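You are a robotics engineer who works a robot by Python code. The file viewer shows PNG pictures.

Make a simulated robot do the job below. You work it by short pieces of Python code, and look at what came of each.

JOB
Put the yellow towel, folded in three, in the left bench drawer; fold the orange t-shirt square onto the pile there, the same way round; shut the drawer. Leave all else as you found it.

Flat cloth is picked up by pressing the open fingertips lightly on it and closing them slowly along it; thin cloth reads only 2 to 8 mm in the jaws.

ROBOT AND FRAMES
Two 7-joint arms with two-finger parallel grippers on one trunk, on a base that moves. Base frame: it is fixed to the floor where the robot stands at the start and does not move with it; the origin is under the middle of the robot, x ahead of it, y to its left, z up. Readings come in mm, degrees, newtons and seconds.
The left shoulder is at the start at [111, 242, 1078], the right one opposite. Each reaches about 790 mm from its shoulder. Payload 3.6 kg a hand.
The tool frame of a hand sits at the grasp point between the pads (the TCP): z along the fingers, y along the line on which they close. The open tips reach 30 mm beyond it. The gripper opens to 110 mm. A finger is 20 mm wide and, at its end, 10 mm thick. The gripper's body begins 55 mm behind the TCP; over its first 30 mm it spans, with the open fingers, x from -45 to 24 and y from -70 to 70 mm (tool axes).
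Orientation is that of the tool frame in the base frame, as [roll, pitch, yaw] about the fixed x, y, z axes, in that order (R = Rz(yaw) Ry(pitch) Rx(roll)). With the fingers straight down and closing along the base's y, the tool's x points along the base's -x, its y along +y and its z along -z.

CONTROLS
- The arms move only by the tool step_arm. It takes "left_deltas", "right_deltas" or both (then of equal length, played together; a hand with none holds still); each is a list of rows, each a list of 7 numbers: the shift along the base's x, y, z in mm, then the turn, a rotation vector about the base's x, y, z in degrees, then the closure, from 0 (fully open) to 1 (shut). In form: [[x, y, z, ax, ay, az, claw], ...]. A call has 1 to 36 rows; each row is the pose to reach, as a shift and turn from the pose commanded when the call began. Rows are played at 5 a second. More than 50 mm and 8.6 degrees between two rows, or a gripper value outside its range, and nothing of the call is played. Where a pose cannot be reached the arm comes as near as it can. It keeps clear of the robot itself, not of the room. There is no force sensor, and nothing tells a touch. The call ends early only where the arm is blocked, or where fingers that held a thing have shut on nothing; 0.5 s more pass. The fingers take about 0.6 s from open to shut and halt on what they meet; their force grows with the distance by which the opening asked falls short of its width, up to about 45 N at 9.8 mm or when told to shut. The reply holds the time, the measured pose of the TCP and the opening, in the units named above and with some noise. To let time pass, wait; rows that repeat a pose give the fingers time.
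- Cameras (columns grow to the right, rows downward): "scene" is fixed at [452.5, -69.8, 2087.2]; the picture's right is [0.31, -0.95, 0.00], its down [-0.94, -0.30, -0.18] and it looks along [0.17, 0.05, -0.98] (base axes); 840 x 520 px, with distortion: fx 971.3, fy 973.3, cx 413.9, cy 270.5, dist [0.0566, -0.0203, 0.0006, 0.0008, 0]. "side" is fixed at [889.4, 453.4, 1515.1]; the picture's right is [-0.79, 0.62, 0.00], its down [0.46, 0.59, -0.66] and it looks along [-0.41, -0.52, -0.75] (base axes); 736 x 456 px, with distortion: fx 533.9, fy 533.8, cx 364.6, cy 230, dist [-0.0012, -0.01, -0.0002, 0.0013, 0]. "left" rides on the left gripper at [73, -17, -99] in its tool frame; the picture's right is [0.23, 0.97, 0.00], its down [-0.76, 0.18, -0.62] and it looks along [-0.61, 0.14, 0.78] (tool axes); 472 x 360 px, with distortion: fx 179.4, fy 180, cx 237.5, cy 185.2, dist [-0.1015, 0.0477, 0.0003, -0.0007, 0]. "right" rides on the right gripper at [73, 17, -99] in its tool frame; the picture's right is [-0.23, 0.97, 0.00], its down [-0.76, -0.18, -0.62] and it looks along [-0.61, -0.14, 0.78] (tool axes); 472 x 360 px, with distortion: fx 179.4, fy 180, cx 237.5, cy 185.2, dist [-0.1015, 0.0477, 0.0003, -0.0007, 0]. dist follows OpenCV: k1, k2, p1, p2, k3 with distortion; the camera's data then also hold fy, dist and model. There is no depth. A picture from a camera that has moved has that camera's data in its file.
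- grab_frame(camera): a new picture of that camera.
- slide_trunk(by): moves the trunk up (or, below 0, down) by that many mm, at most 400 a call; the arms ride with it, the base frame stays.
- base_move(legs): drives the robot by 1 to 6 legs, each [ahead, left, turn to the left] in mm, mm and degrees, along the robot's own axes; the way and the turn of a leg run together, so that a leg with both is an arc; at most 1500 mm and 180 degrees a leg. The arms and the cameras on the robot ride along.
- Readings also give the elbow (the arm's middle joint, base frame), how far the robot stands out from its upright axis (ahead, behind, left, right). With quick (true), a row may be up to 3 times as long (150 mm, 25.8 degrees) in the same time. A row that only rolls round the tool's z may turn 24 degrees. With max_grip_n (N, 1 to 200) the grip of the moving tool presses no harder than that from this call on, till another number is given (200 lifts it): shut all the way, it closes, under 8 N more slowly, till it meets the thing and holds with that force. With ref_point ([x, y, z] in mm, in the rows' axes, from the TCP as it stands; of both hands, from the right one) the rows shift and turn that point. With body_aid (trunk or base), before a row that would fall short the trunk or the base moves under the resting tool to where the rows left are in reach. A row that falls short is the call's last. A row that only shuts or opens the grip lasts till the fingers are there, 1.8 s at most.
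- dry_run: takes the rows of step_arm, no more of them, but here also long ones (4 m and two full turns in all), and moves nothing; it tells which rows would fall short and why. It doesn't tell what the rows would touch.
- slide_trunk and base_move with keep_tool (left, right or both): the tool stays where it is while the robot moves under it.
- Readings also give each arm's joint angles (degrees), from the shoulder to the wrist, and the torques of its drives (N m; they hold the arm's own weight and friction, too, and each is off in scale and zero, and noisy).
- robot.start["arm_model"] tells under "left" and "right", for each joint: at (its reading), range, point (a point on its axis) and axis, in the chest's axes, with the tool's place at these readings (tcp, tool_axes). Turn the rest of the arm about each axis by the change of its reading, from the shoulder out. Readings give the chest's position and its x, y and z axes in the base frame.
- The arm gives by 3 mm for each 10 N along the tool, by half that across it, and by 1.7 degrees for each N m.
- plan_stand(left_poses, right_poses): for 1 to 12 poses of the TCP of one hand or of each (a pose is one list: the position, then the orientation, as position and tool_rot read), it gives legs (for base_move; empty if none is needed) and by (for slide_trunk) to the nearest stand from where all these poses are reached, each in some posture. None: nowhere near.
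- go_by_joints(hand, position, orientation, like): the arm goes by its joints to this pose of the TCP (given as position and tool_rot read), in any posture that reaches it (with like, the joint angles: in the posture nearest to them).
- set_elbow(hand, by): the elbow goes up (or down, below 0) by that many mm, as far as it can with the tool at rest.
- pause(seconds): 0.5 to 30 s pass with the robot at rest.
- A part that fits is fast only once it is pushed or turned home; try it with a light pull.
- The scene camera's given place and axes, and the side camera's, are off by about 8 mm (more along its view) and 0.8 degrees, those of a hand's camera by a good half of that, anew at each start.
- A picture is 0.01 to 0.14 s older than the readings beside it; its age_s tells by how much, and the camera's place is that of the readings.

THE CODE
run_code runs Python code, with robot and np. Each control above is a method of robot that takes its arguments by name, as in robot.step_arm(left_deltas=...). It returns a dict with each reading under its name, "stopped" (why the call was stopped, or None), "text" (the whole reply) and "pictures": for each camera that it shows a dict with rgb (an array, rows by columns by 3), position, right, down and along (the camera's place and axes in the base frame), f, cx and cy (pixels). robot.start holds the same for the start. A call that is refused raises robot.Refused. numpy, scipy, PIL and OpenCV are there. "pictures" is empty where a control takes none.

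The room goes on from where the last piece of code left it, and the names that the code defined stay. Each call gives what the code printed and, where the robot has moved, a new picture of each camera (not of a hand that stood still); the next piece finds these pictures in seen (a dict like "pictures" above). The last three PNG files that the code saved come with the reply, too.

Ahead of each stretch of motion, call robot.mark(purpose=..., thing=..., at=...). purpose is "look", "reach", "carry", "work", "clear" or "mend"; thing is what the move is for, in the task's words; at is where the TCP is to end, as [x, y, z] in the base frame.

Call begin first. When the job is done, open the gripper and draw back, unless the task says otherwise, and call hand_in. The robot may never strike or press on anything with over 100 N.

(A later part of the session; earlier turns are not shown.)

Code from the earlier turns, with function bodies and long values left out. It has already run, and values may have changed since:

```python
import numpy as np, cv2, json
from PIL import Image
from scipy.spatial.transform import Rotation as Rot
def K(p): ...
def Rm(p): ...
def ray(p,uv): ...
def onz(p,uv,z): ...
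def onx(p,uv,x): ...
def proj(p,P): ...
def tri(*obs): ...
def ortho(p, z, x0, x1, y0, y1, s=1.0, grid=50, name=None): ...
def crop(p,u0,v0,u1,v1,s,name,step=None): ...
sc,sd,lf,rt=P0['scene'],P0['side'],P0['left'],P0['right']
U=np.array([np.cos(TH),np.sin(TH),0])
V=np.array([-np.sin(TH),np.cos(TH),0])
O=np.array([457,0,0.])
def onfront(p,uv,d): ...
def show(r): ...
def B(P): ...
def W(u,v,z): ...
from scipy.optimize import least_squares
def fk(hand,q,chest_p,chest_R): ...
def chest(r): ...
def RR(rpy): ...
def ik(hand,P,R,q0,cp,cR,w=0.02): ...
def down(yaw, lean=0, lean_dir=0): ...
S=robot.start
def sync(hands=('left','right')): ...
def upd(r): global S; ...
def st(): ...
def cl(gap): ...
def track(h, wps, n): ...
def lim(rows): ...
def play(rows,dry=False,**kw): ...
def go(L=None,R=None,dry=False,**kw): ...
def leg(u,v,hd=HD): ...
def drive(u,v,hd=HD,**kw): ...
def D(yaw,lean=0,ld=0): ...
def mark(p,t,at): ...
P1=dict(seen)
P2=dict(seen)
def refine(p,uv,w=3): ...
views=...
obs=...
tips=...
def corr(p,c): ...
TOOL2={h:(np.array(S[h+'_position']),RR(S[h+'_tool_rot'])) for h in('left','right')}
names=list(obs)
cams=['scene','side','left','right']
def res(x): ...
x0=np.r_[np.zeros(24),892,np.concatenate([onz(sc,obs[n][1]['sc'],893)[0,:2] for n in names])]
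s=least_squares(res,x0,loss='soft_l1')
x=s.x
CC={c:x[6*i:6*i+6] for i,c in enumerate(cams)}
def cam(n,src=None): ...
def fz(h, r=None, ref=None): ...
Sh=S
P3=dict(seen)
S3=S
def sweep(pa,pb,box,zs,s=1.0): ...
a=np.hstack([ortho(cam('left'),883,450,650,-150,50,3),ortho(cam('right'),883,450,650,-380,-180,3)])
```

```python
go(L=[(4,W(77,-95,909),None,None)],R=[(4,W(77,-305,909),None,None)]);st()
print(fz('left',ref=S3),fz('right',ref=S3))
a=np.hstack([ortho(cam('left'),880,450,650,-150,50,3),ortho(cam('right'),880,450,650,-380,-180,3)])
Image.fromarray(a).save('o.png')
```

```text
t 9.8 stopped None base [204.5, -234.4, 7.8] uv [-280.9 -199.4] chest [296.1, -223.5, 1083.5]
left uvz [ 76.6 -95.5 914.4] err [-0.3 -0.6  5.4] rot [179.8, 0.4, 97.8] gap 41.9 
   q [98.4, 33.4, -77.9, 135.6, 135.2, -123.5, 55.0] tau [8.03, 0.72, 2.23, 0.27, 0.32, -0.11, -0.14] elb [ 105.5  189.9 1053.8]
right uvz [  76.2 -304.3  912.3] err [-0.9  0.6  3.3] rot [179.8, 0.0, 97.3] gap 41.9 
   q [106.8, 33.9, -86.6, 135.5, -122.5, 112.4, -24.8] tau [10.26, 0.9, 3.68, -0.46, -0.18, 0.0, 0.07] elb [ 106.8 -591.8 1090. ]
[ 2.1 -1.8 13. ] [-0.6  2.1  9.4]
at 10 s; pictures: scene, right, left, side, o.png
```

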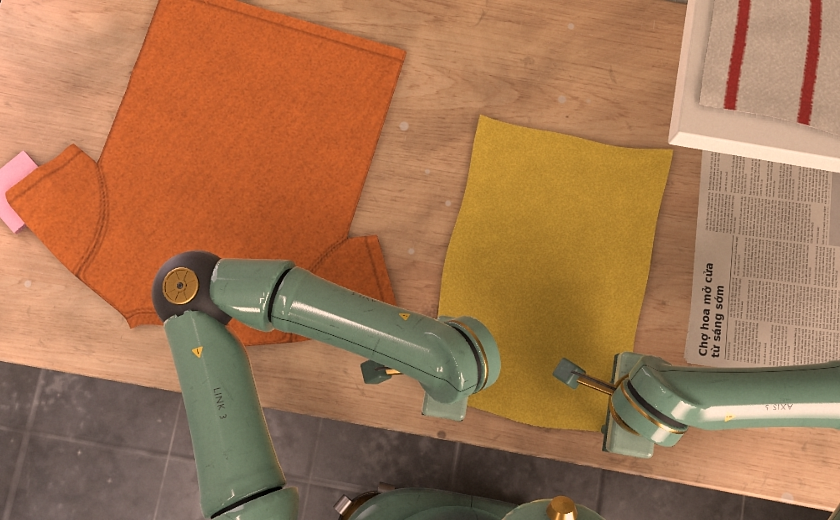

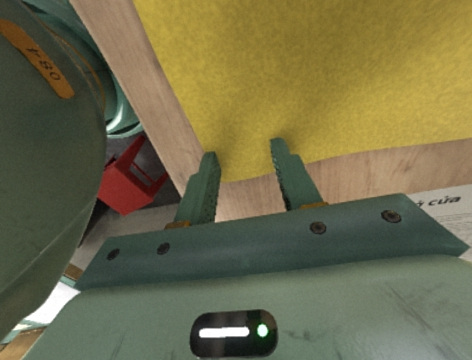

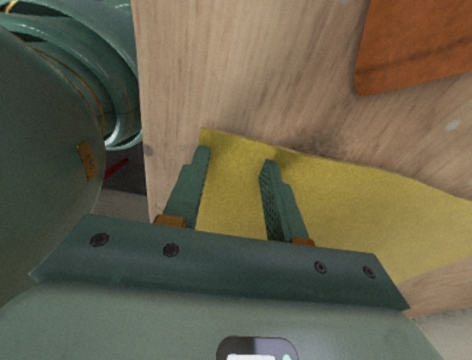

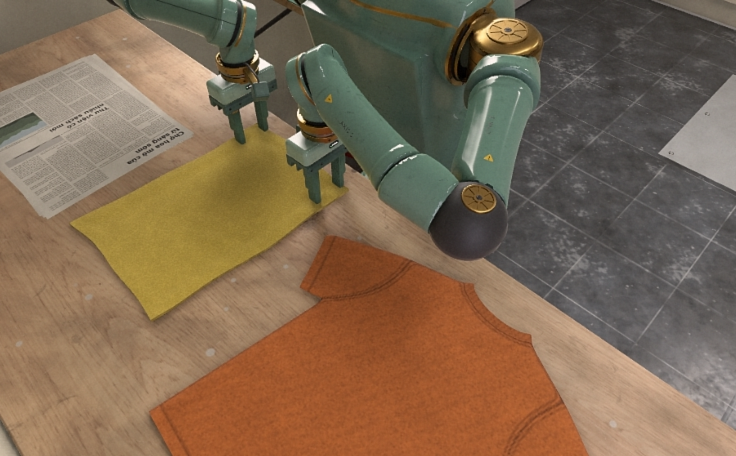

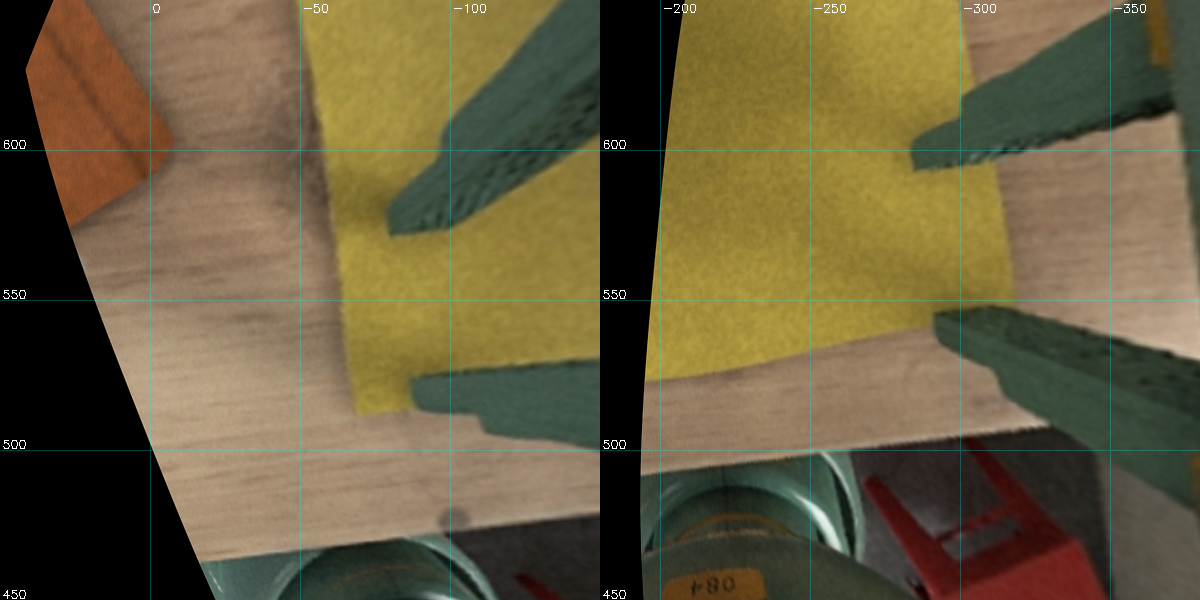

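```python
go(L=[(2,W(77,-95,912),None,37),(9,None,None,0),(10,None,None,0)],R=[(2,W(77,-305,910),None,37),(9,None,None,0),(10,None,None,0)]);st()
print(fz('left',ref=S3),fz('right',ref=S3))
def two(name='h.png',box=(130,70,370,240),s=3):
    Image.fromarray(np.hstack([np.array(Image.fromarray(seen[h]['rgb']).crop(box).resize(((box[2]-box[0])*s,(box[3]-box[1])*s),Image.BICUBIC)) for h in('left','right')])).save(name)
two();crop(seen['side'],50,80,400,340,3.5,'s.png')
```

```text
STOPPED stopped in row 8 (left hand): the held thing left the tool; the commanded pose is now the measured one
t 22.9 stopped stopped in row 8 (left hand): the held thing left the tool; the commanded pose is now the measured one base [204.5, -234.4, 7.8] uv [-280.9 -199.4] chest [297.2, -223.2, 1082.8]
left uvz [ 76.  -95.3 915.3] err [0. 0. 0.] rot [-180.0, 0.2, 97.7] gap 5.9 
   q [99.3, 33.3, -78.3, 135.6, 135.7, -123.1, 55.0] tau [10.86, -0.17, 5.41, -0.77, 0.11, -0.17, -0.15] elb [ 106.5  188.8 1057. ]
right uvz [  76.5 -304.7  913. ] err [0. 0. 0.] rot [179.9, -0.1, 97.4] gap 6.2 
   q [106.9, 34.0, -86.3, 135.6, -122.2, 112.4, -24.9] tau [12.09, 0.38, 5.2, -0.83, -0.21, -0.04, -0.04] elb [ 106.8 -591.8 1090. ]
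[-0.7  1.6  3. ] [-0.6  0.8  3.1]
at 23 s; pictures: scene, right, left, side, h.png, s.png
```

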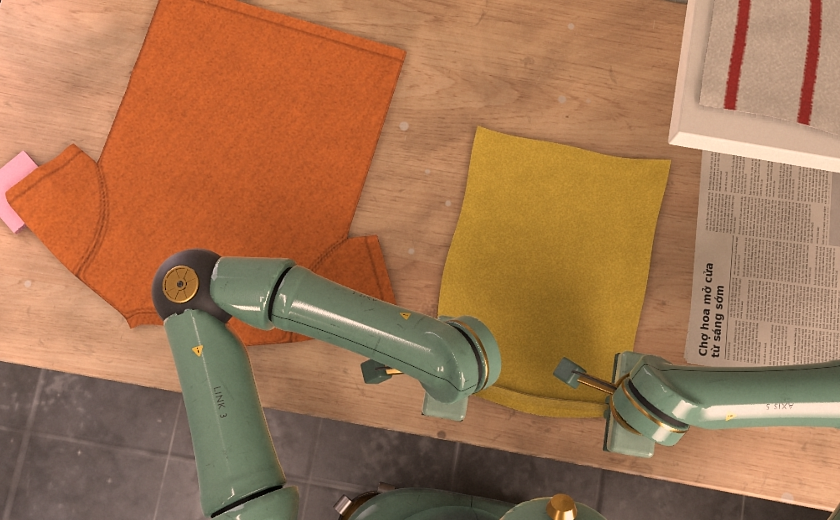

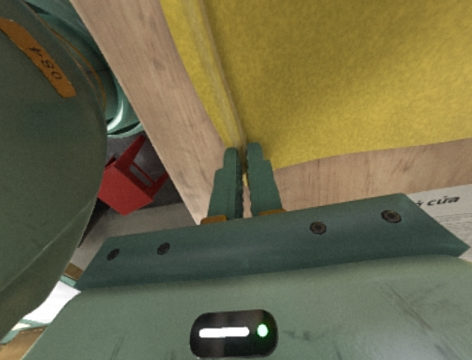

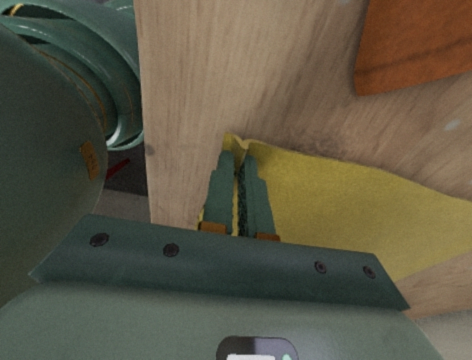

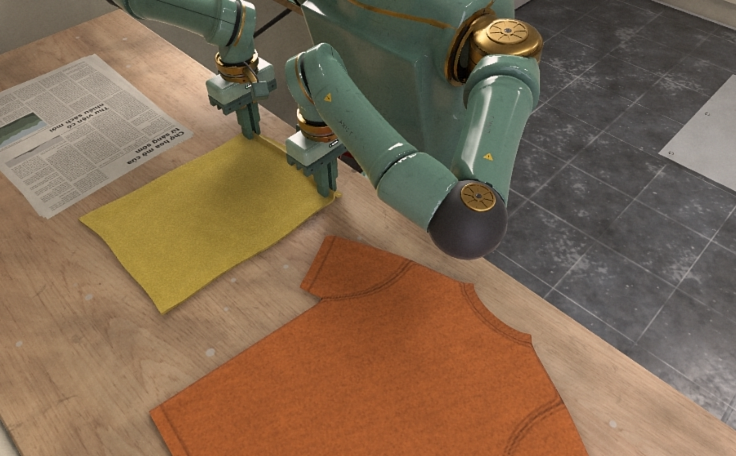

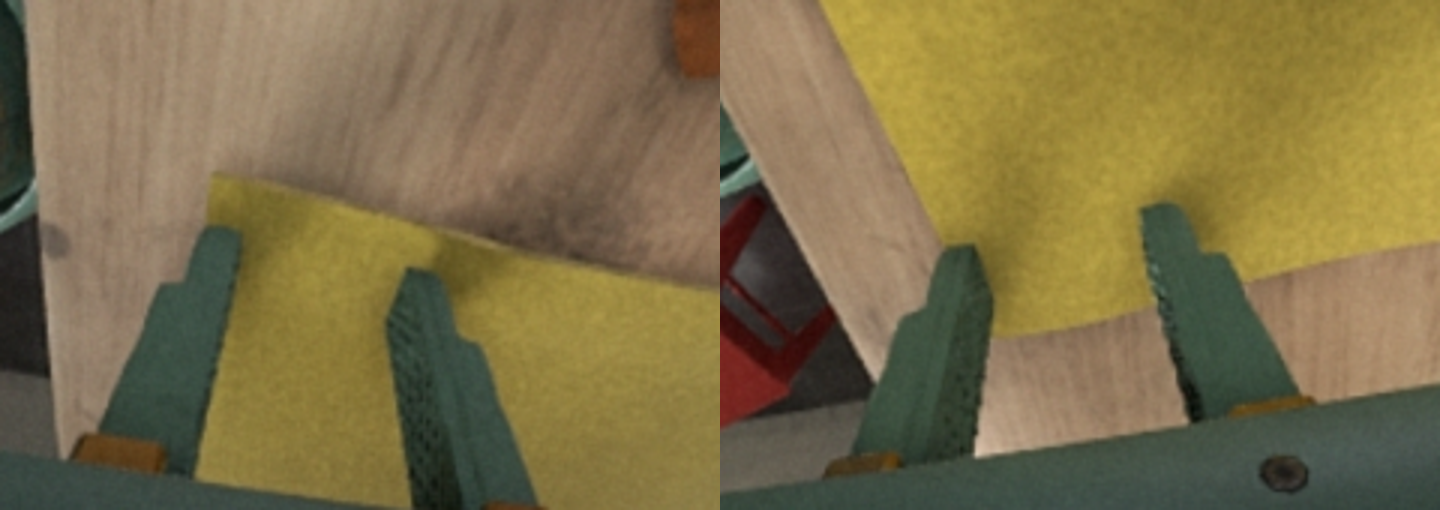

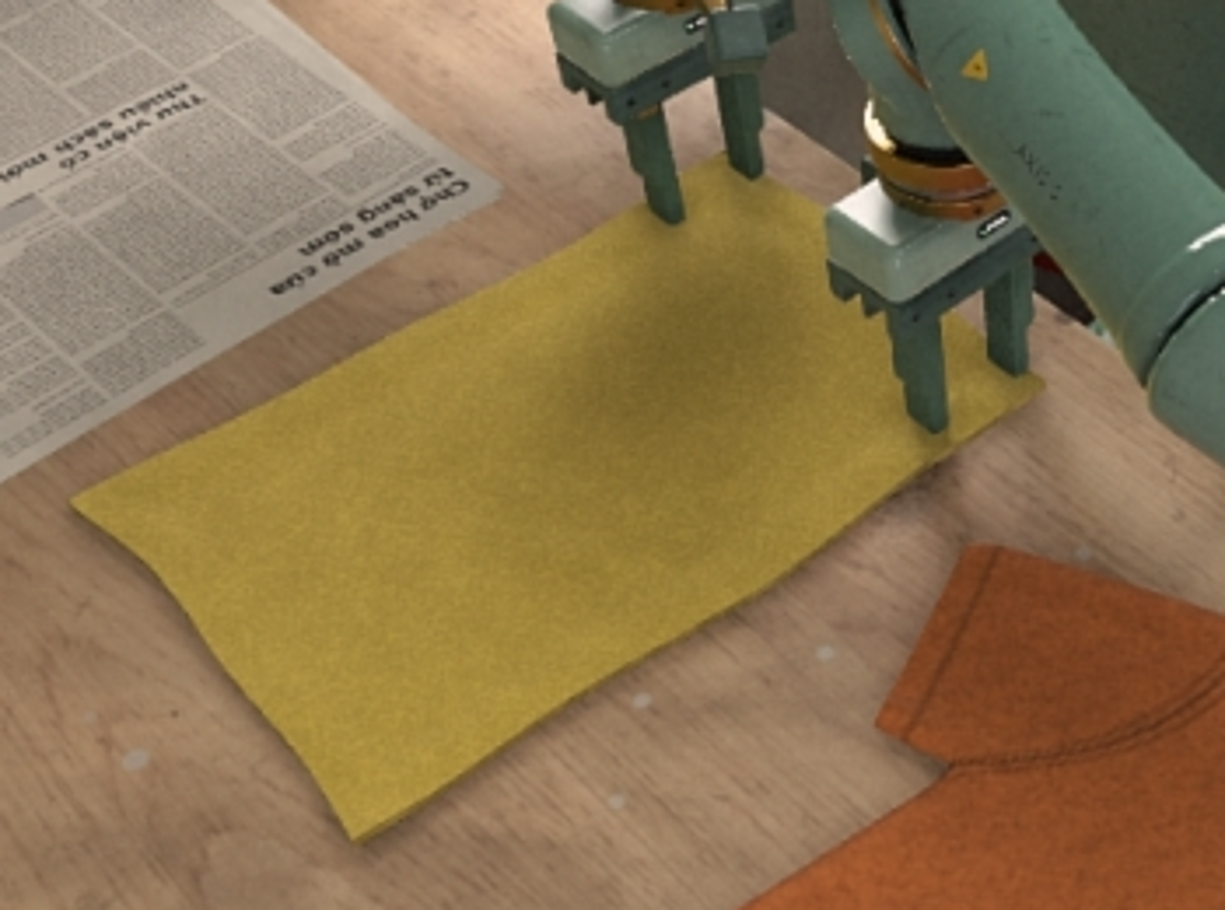

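```python
def fresh(names=('scene','side','left','right')):
    out={}
    for n in names:
        r=robot.grab_frame(camera=n);out[n]=corr(r['pictures'][n],CC[n])
    return out
def two(F,name='h.png',box=(130,70,370,240),s=3):
    Image.fromarray(np.hstack([np.array(Image.fromarray(F[h]['rgb']).crop(box).resize(((box[2]-box[0])*s,(box[3]-box[1])*s),Image.BICUBIC)) for h in('left','right')])).save(name)
def orthoB(p,z,u0,u1,v0,v1,s=1.0,grid=50,name=None):
    q=dict(p);M=np.array([U,V,[0,0,1]])
    q['position']=M@(p['position']-O)
    for k in('right','down','along'): q[k]=M@p[k]
    return ortho(q,z,u0,u1,v0,v1,s,grid,name)
ZT=881
go(L=[(1,None,None,0)],R=[(1,None,None,0)]);st()
F=fresh();two(F,box=(170,90,310,200),s=5);crop(F['side'],50,80,400,340,3.5,'s.png')
orthoB(F['scene'],ZT+3,-20,460,-420,20,2,name='o.png');
```

```text
t 28.1 stopped None base [204.5, -234.4, 7.8] uv [-280.9 -199.4] chest [297.1, -223.2, 1083.0]
left uvz [ 76.  -95.3 915.2] err [ 0.   0.  -0.1] rot [-180.0, 0.2, 97.7] gap 5.9 
   q [99.3, 33.3, -78.3, 135.6, 135.6, -123.1, 54.9] tau [10.81, 0.29, 5.44, -0.27, 0.08, -0.15, -0.16] elb [ 106.5  188.8 1057. ]
right uvz [  76.5 -304.6  912.9] err [ 0.   0.1 -0.1] rot [179.9, -0.1, 97.4] gap 6.2 
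   q [106.9, 34.0, -86.4, 135.6, -122.2, 112.4, -24.9] tau [12.35, 0.9, 5.16, -0.88, -0.19, -0.04, -0.04] elb [ 106.8 -591.8 1090. ]
at 28 s; pictures: scene, side, h.png, s.png, o.png
```

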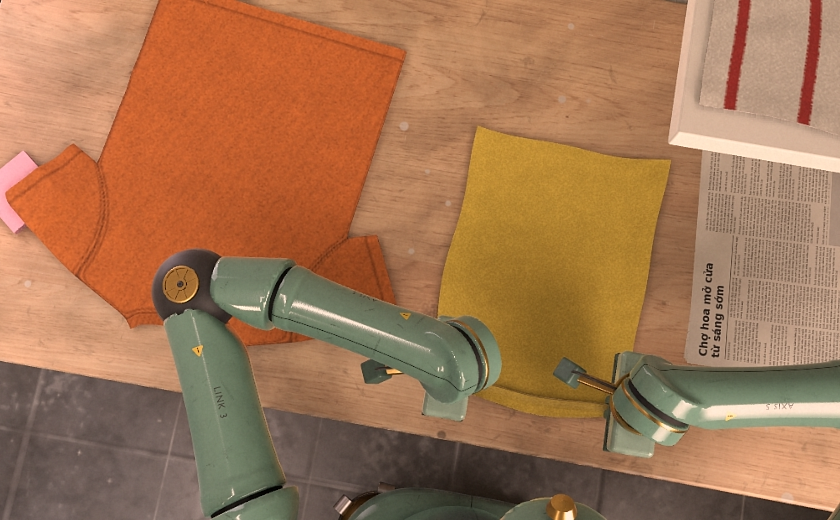

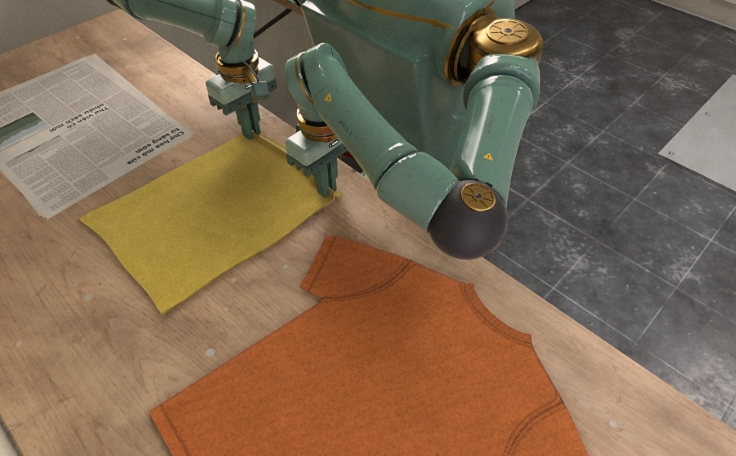

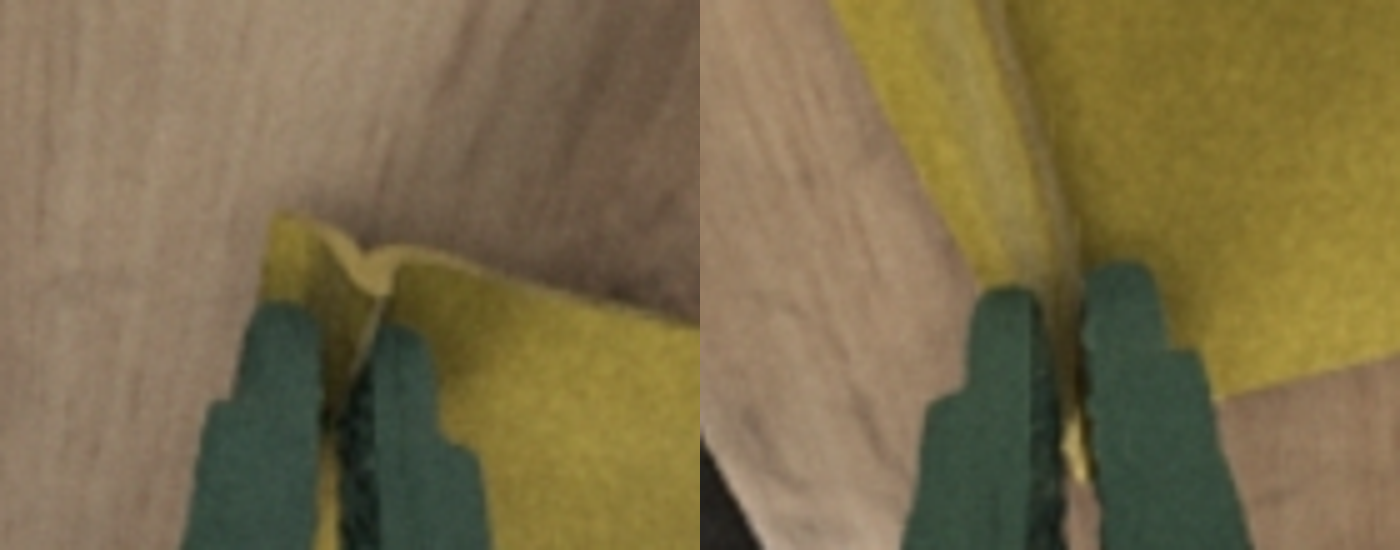

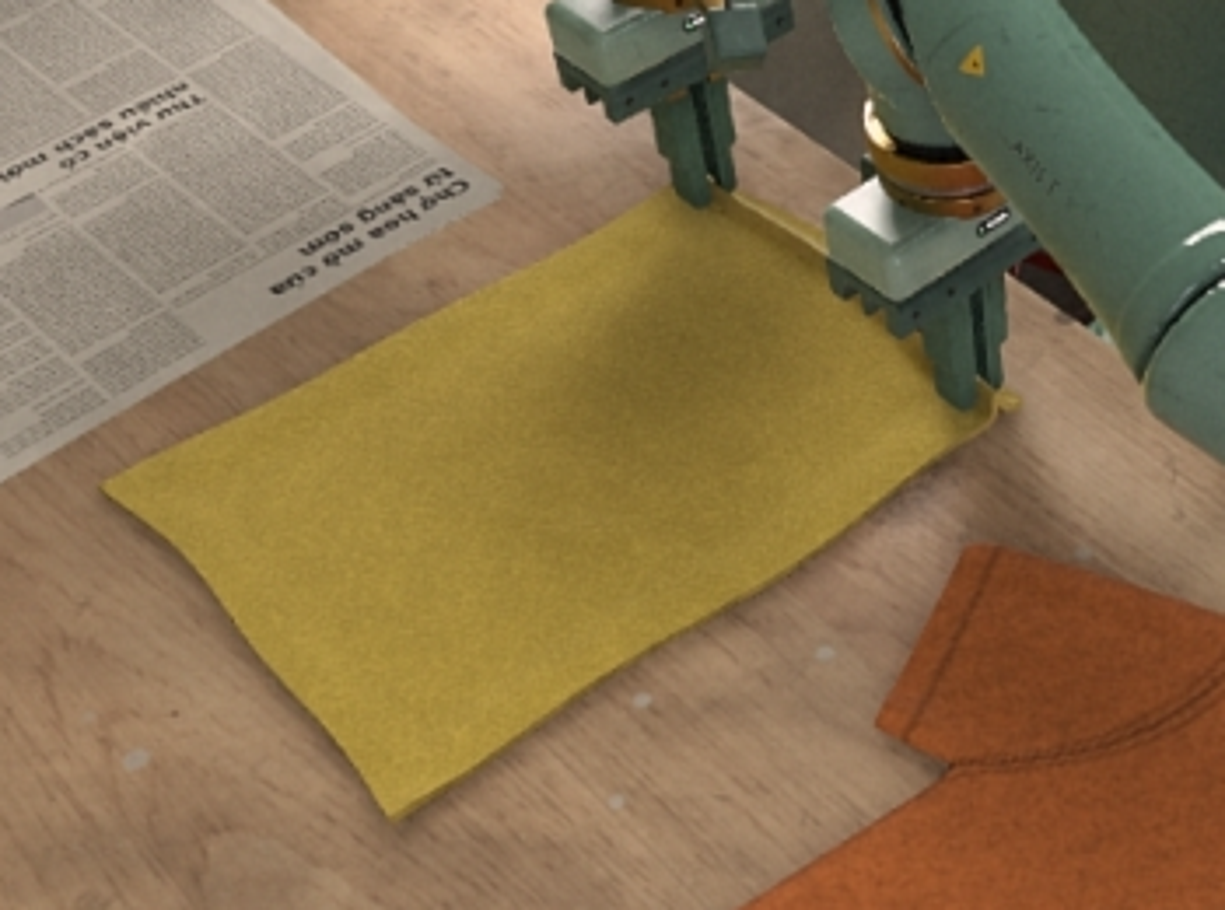

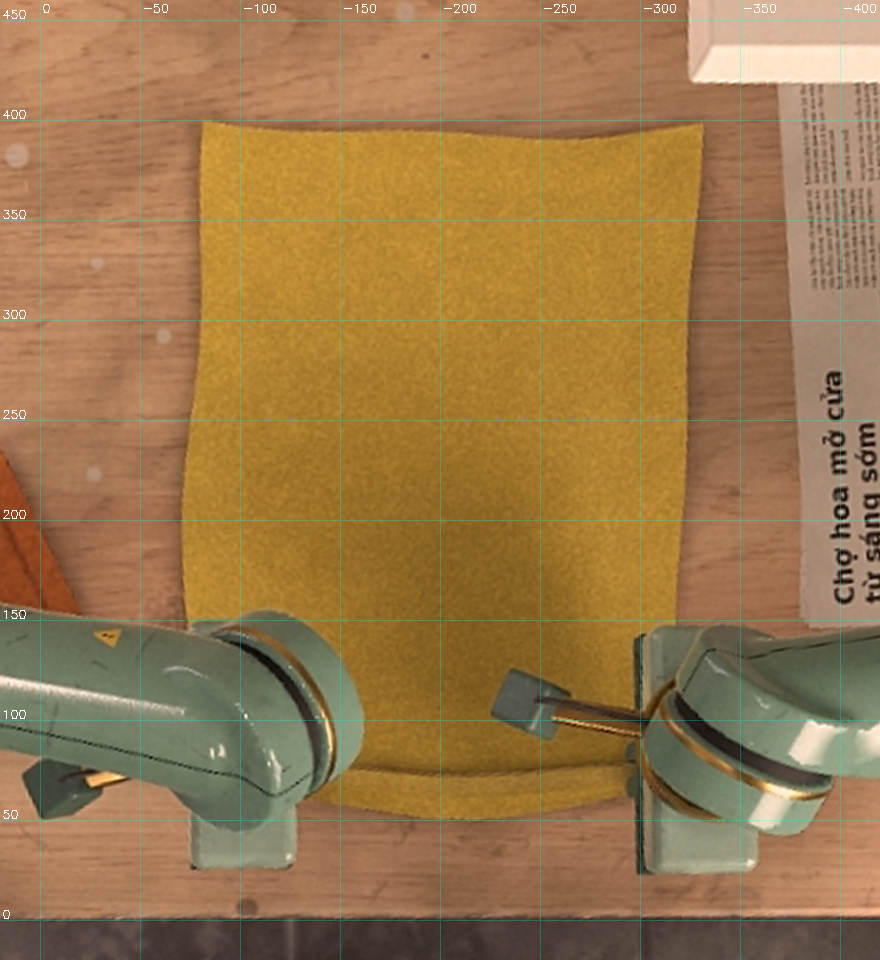

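```python
ZB={'left':882.,'right':880.}
def T(h,t,u,v,hz,R,gap=None):
    # waypoint by the fingertips' centre, hz above the bench
    return (t,W(u,v,ZB[h]+hz)-R.apply([0,0,30]),R,gap)
def arc1(h,v,lean):
    return [T(h,4,92,v,32,D(90)),T(h,8,132,v,58,D(90,lean*.25,180)),T(h,12,175,v,50,D(90,lean*.7,180)),T(h,16,200,v,26,D(90,lean,180))]
for lean in (45,35): go(L=arc1('left',-95,lean),R=arc1('right',-305,lean),dry=True)
```

```text
DRY {'left': (14.7, 5.6), 'right': (14.8, 5.6)} left hand would fall short: row 11, 12, 13, 14, 15, 16 (row 11: joint 5 at its end (1 is at the shoulder); short by 7.0 mm and 3.0 degrees; another posture of the arm reaches the last pose; with body_aid the robot looks for a place from which the rows are in reach)
DRY {'left': (14.4, 4.3), 'right': (14.4, 4.3)} left hand would fall short: row 13, 14, 15, 16 (row 13: joint 5 at its end (1 is at the shoulder); short by 11.0 mm and 4.0 degrees; another posture of the arm reaches the last pose; with body_aid the robot looks for a place from which the rows are in reach)
at 28 s; pictures: scene, side
```

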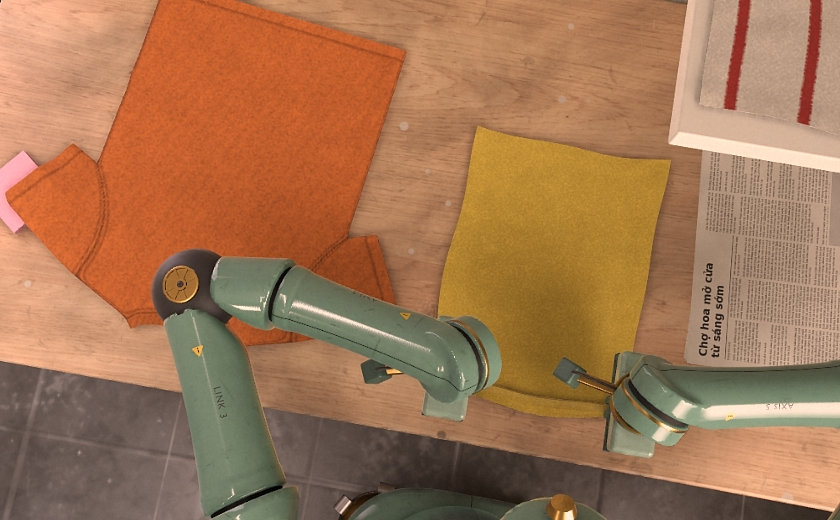

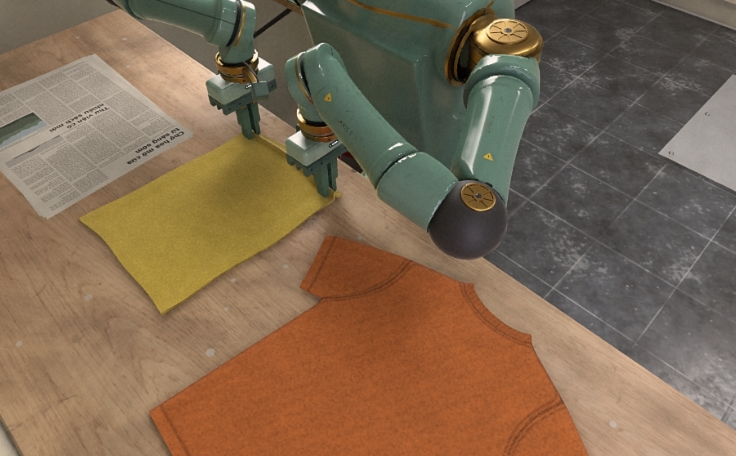

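```python
for lean in (30,25,20): go(L=arc1('left',-95,lean),R=arc1('right',-305,lean),dry=True)
for lean in (30,40):
  for h,v in(('left',-95),('right',-305)):
    q=np.array(S[h+'_joint angles'])
    for w in arc1(h,v,lean):
        q,er=ik(h,w[1],w[2],q,*chest(S))
    print(lean,h,q.round(0),round(er,1),B(fk(h,q,*chest(S))[2][3]))
```

```text
DRY {'left': (14.2, 3.7), 'right': (14.3, 3.7)} left hand would fall short: row 14, 15, 16 (row 14: joint 5 at its end (1 is at the shoulder); short by 10.0 mm and 3.0 degrees; another posture of the arm reaches the last pose; with body_aid the robot looks for a place from which the rows are in reach)
DRY {'left': (14.1, 3.1), 'right': (14.1, 3.1)} every row is in reach
DRY {'left': (13.9, 2.5), 'right': (13.9, 2.5)} every row is in reach
30 left [ 108.   23.  -92.   83.  164. -129.   19.] 15.4 [[ 128.1  139.1 1093.3]]
30 right [ 111.   22.  -97.   80. -104.  129.  -77.] 0.0 [[ 130.1 -531.4 1108.3]]
40 left [ 102.   23.  -89.   81.  164. -130.   19.] 55.3 [[ 128.7  137.8 1066. ]]
40 right [ 111.   17. -102.   69. -102.  138.  -89.] 0.0 [[ 136.5 -507.  1106.1]]
at 28 s; pictures: scene, side
```

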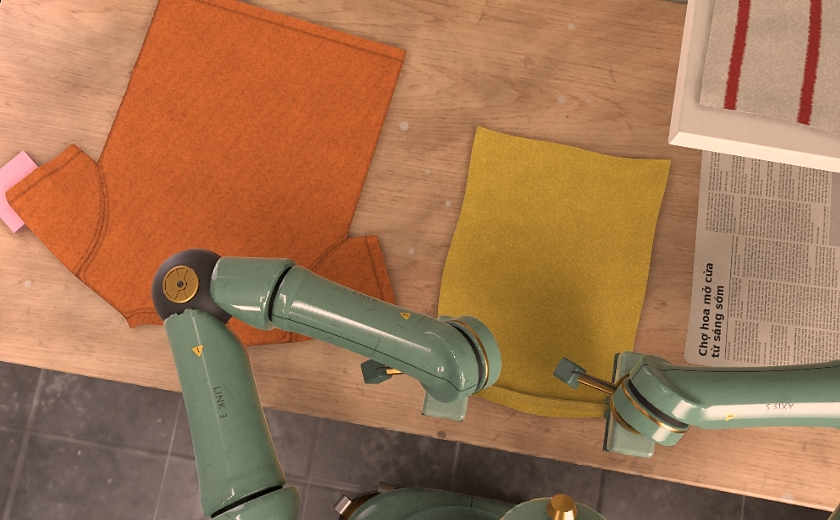

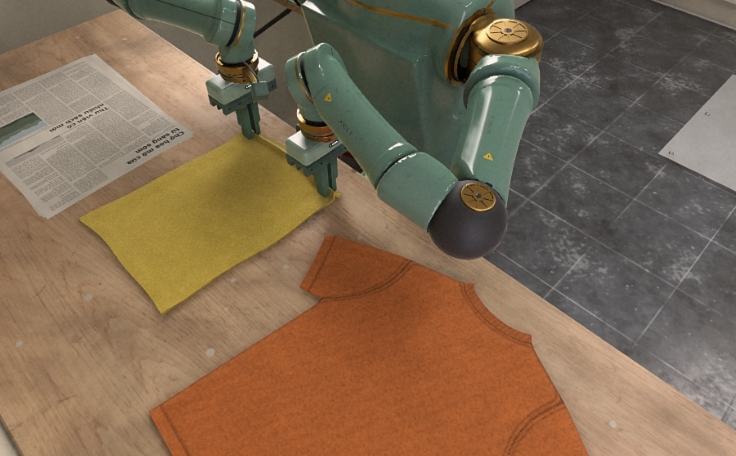

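```python
mark('work','yellow towel',W(212,-95,935))
go(L=arc1('left',-95,24),R=arc1('right',-305,24));st()
F=fresh();two(F,box=(150,70,330,220),s=4);crop(F['side'],50,80,400,340,3.5,'s.png')
```

```text
t 32.5 stopped None base [204.5, -234.4, 7.8] uv [-280.9 -199.4] chest [297.6, -223.2, 1082.9]
left uvz [212.9 -94.5 935.1] err [ 0.6  0.6 -0.3] rot [-156.5, 0.0, 97.4] gap 3.8 
   q [104.6, 24.4, -84.0, 86.4, 161.5, -135.3, 26.6] tau [15.57, 0.39, 7.01, -0.23, 0.41, 0.02, -0.13] elb [ 126.8  143.6 1080. ]
right uvz [ 211.8 -304.9  933.8] err [-0.4  0.1  0.4] rot [-156.4, -0.2, 97.5] gap 3.8 
   q [112.0, 24.6, -95.0, 86.7, -105.1, 123.3, -69.6] tau [17.8, 1.32, 6.75, -0.84, 0.4, 0.48, -0.05] elb [ 124.8 -545.1 1112.9]
at 33 s; pictures: scene, right, left, side, h.png, s.png
```

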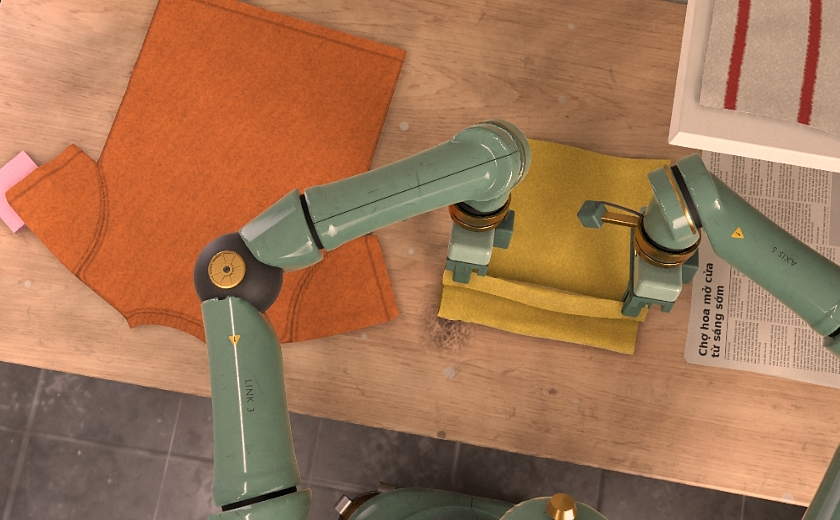

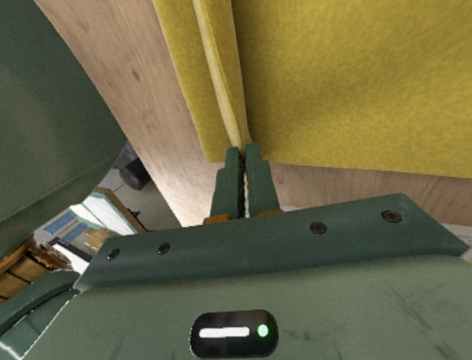

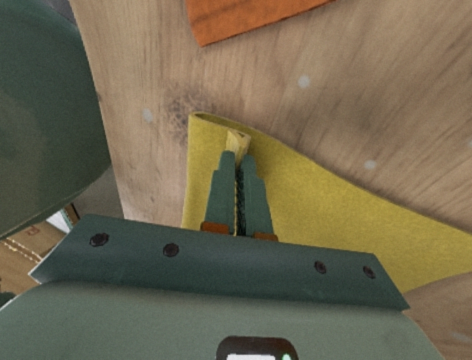

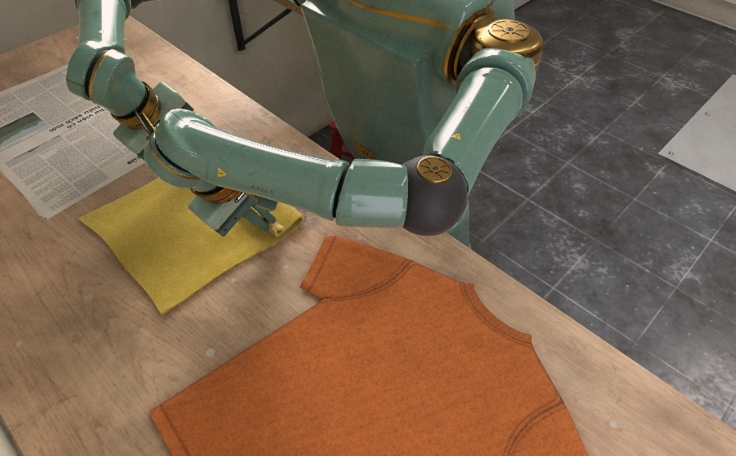

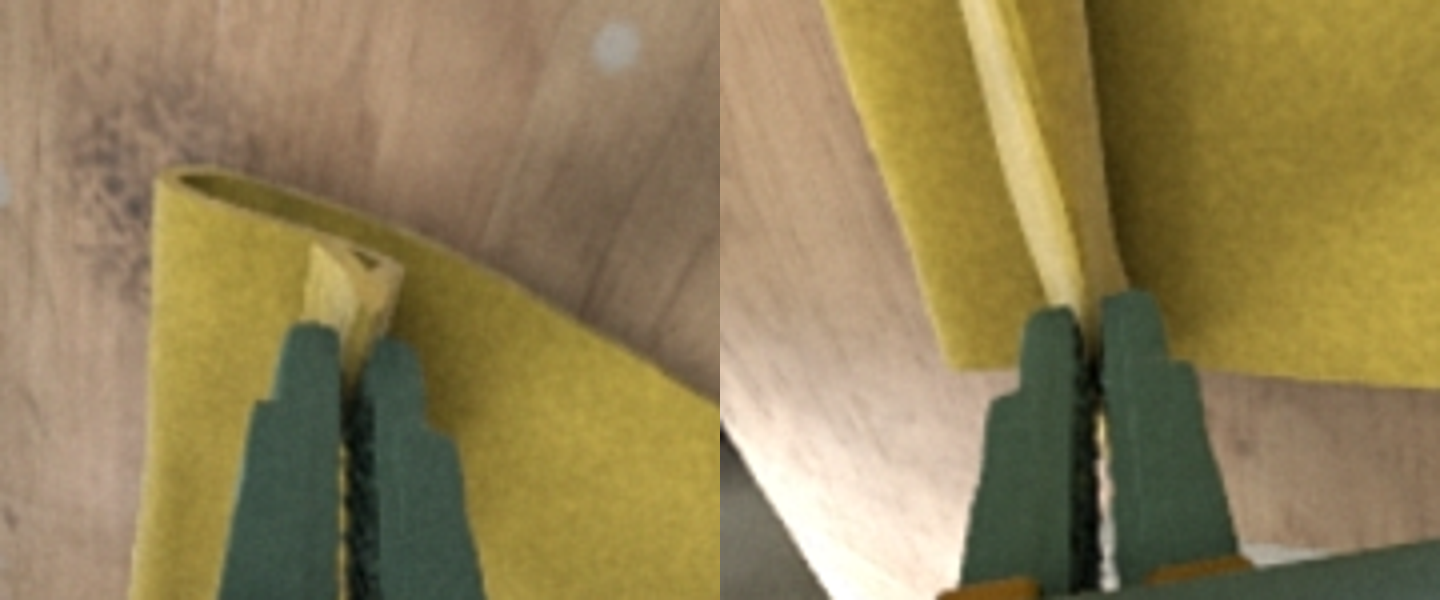

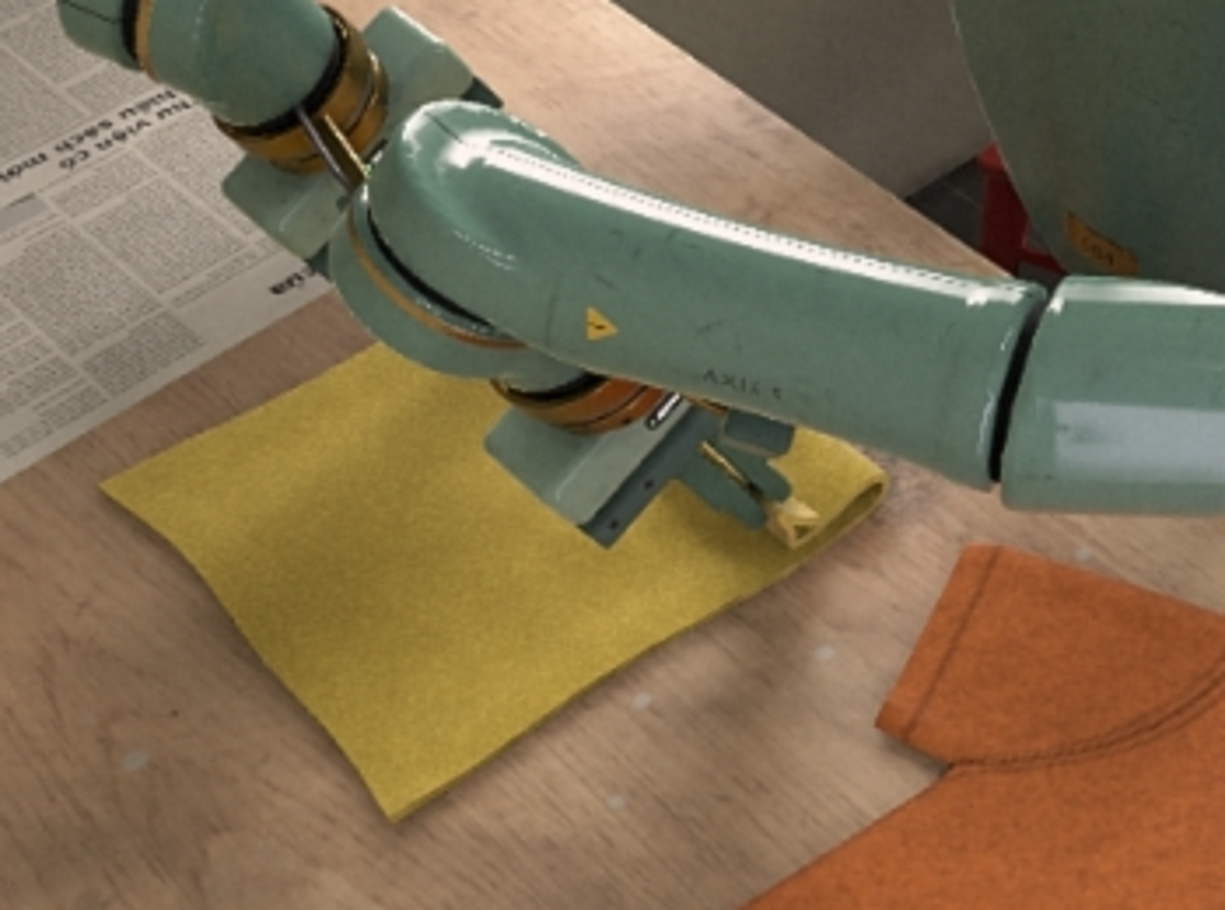

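```python
print(B(onz(F['scene'],[(438,317),(633,354)],ZT+7)))
mark('clear','yellow towel',W(250,-95,990))
def rel1(h,v): return [T(h,3,206,v,32,D(90,24,180),42),T(h,8,250,v,80,D(90,14,180),42)]
go(L=rel1('left',-95),R=rel1('right',-305));st()
F=fresh();two(F,box=(130,50,370,220),s=3);crop(F['side'],50,80,400,340,3.5,'s.png');orthoB(F['scene'],ZT+5,-20,460,-420,20,2,name='o.png');
```

```text
[[ 146.2  -74.8  888. ]
 [ 144.1 -318.   888. ]]
t 34.6 stopped None base [204.5, -234.4, 7.8] uv [-280.9 -199.4] chest [297.7, -223.2, 1082.9]
left uvz [257.4 -94.4 991.1] err [ 0.   0.6 -0. ] rot [-166.0, 0.1, 97.5] gap 41.9 
   q [111.8, 21.7, -82.5, 79.1, 159.8, -138.4, 24.0] tau [16.08, 0.28, 6.87, -0.27, 0.26, 0.07, -0.14] elb [ 129.   130.2 1118.9]
right uvz [ 257.2 -305.3  988.6] err [-0.1 -0.3 -0.5] rot [-165.7, -0.2, 97.5] gap 42.1 
   q [120.0, 21.8, -96.0, 79.1, -107.4, 124.4, -75.3] tau [18.68, 0.6, 6.55, -1.91, 0.21, 0.25, -0.09] elb [ 122.8 -530.5 1154.2]
at 35 s; pictures: scene, right, left, side, h.png, s.png, o.png
```

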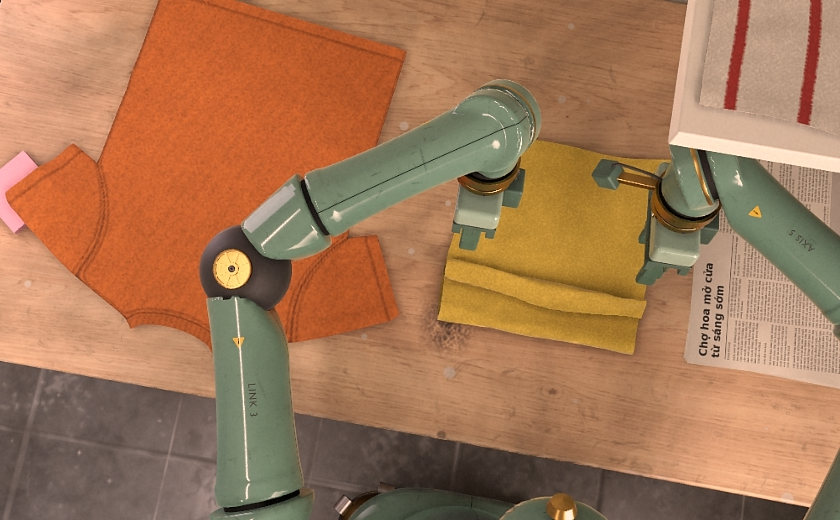

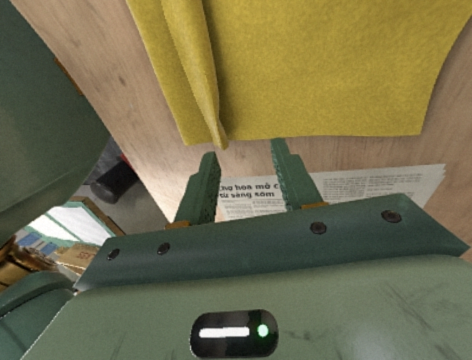

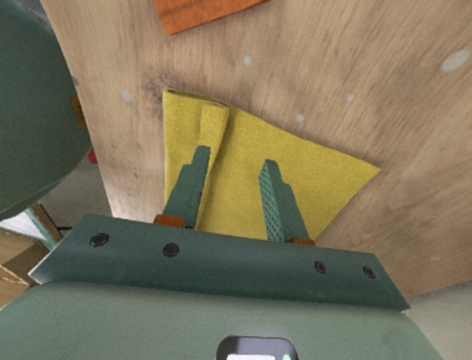

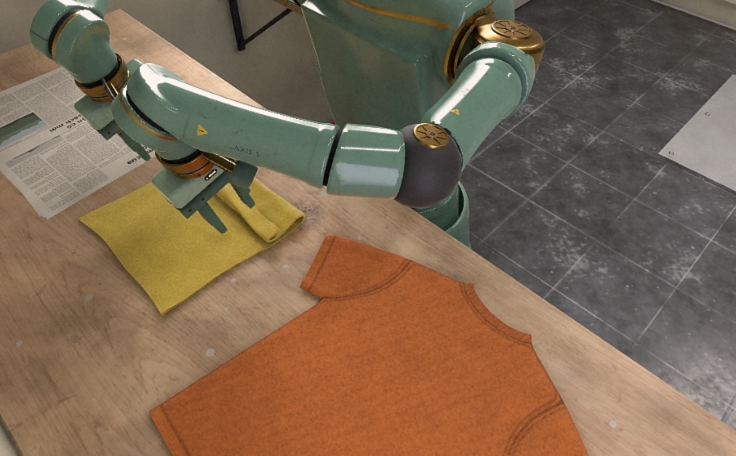

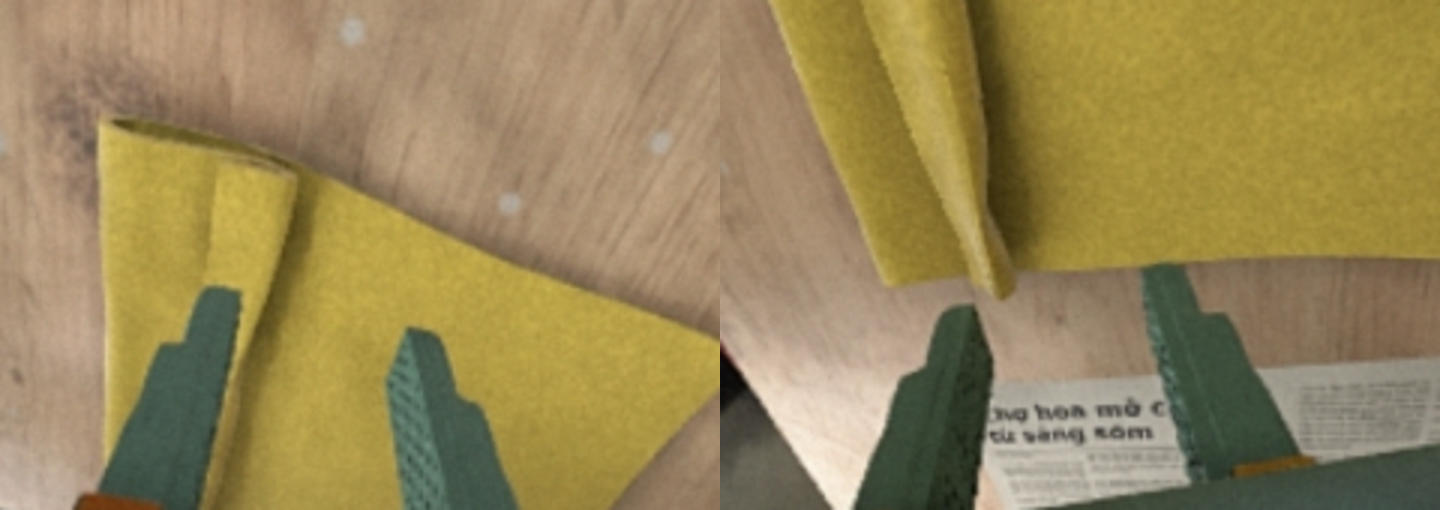

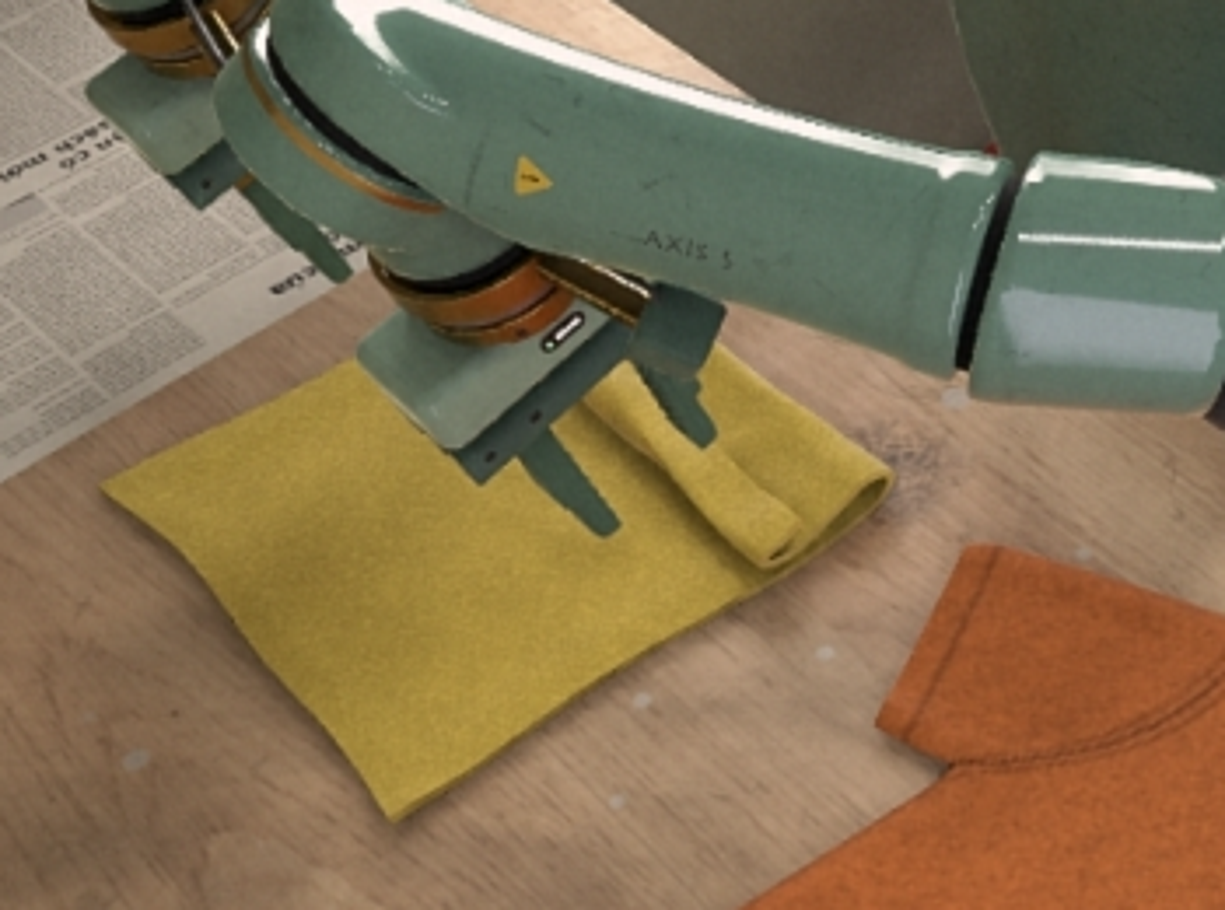

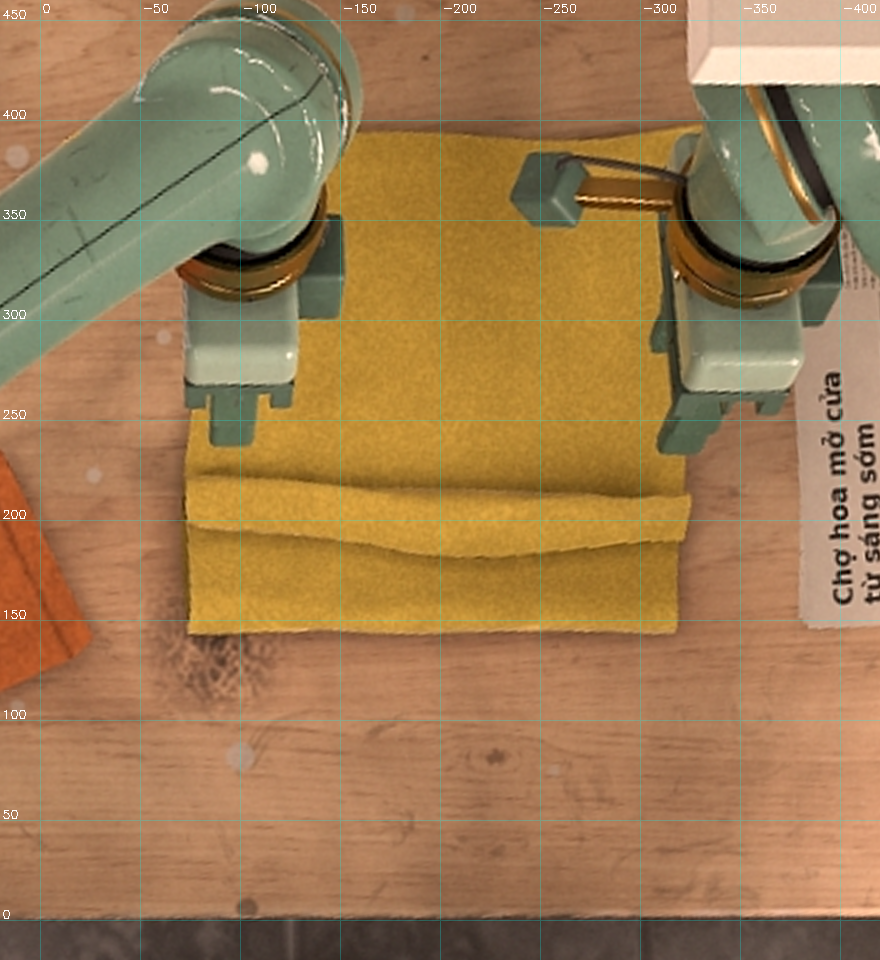

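```python
mark('mend','yellow towel',W(286,-115,920))
def sweep1(h,v,v2): return [T(h,5,206,v,34,D(90),42),T(h,8,205,v,11,D(90)),T(h,11,232,v,8,D(90)),T(h,16,284,v,8,D(90),42),T(h,22,340,(v+v2)/2,34,D(90),32),T(h,26,369,v2,26,D(90),30)]
go(L=sweep1('left',-115,-100),R=sweep1('right',-285,-307));st()
F=fresh();two(F,box=(110,50,350,220),s=3);crop(F['side'],50,80,400,340,3.5,'s.png');orthoB(F['scene'],ZT+5,-20,460,-420,20,2,name='o.png');
```

```text
t 40.4 stopped None base [204.5, -234.4, 7.8] uv [-280.9 -199.4] chest [297.7, -223.1, 1082.7]
left uvz [ 368.9 -100.2  937.5] err [-0.1 -0.2 -0.5] rot [-179.8, -0.1, 97.6] gap 31.0 
   q [100.5, 10.2, -68.8, 55.7, 122.8, -131.7, 1.0] tau [18.2, 0.11, 5.55, 1.84, 0.04, 0.04, -0.13] elb [ 143.2   69.8 1065. ]
right uvz [ 369.3 -306.9  936.1] err [0.3 0.1 0.1] rot [180.0, -0.1, 97.6] gap 32.2 
   q [113.5, 13.1, -97.4, 57.1, -115.2, 109.5, -81.9] tau [20.52, 0.55, 5.53, -1.43, 0.04, 0.05, -0.05] elb [ 139.1 -484.2 1121.1]
at 40 s; pictures: scene, right, left, side, h.png, s.png, o.png
```

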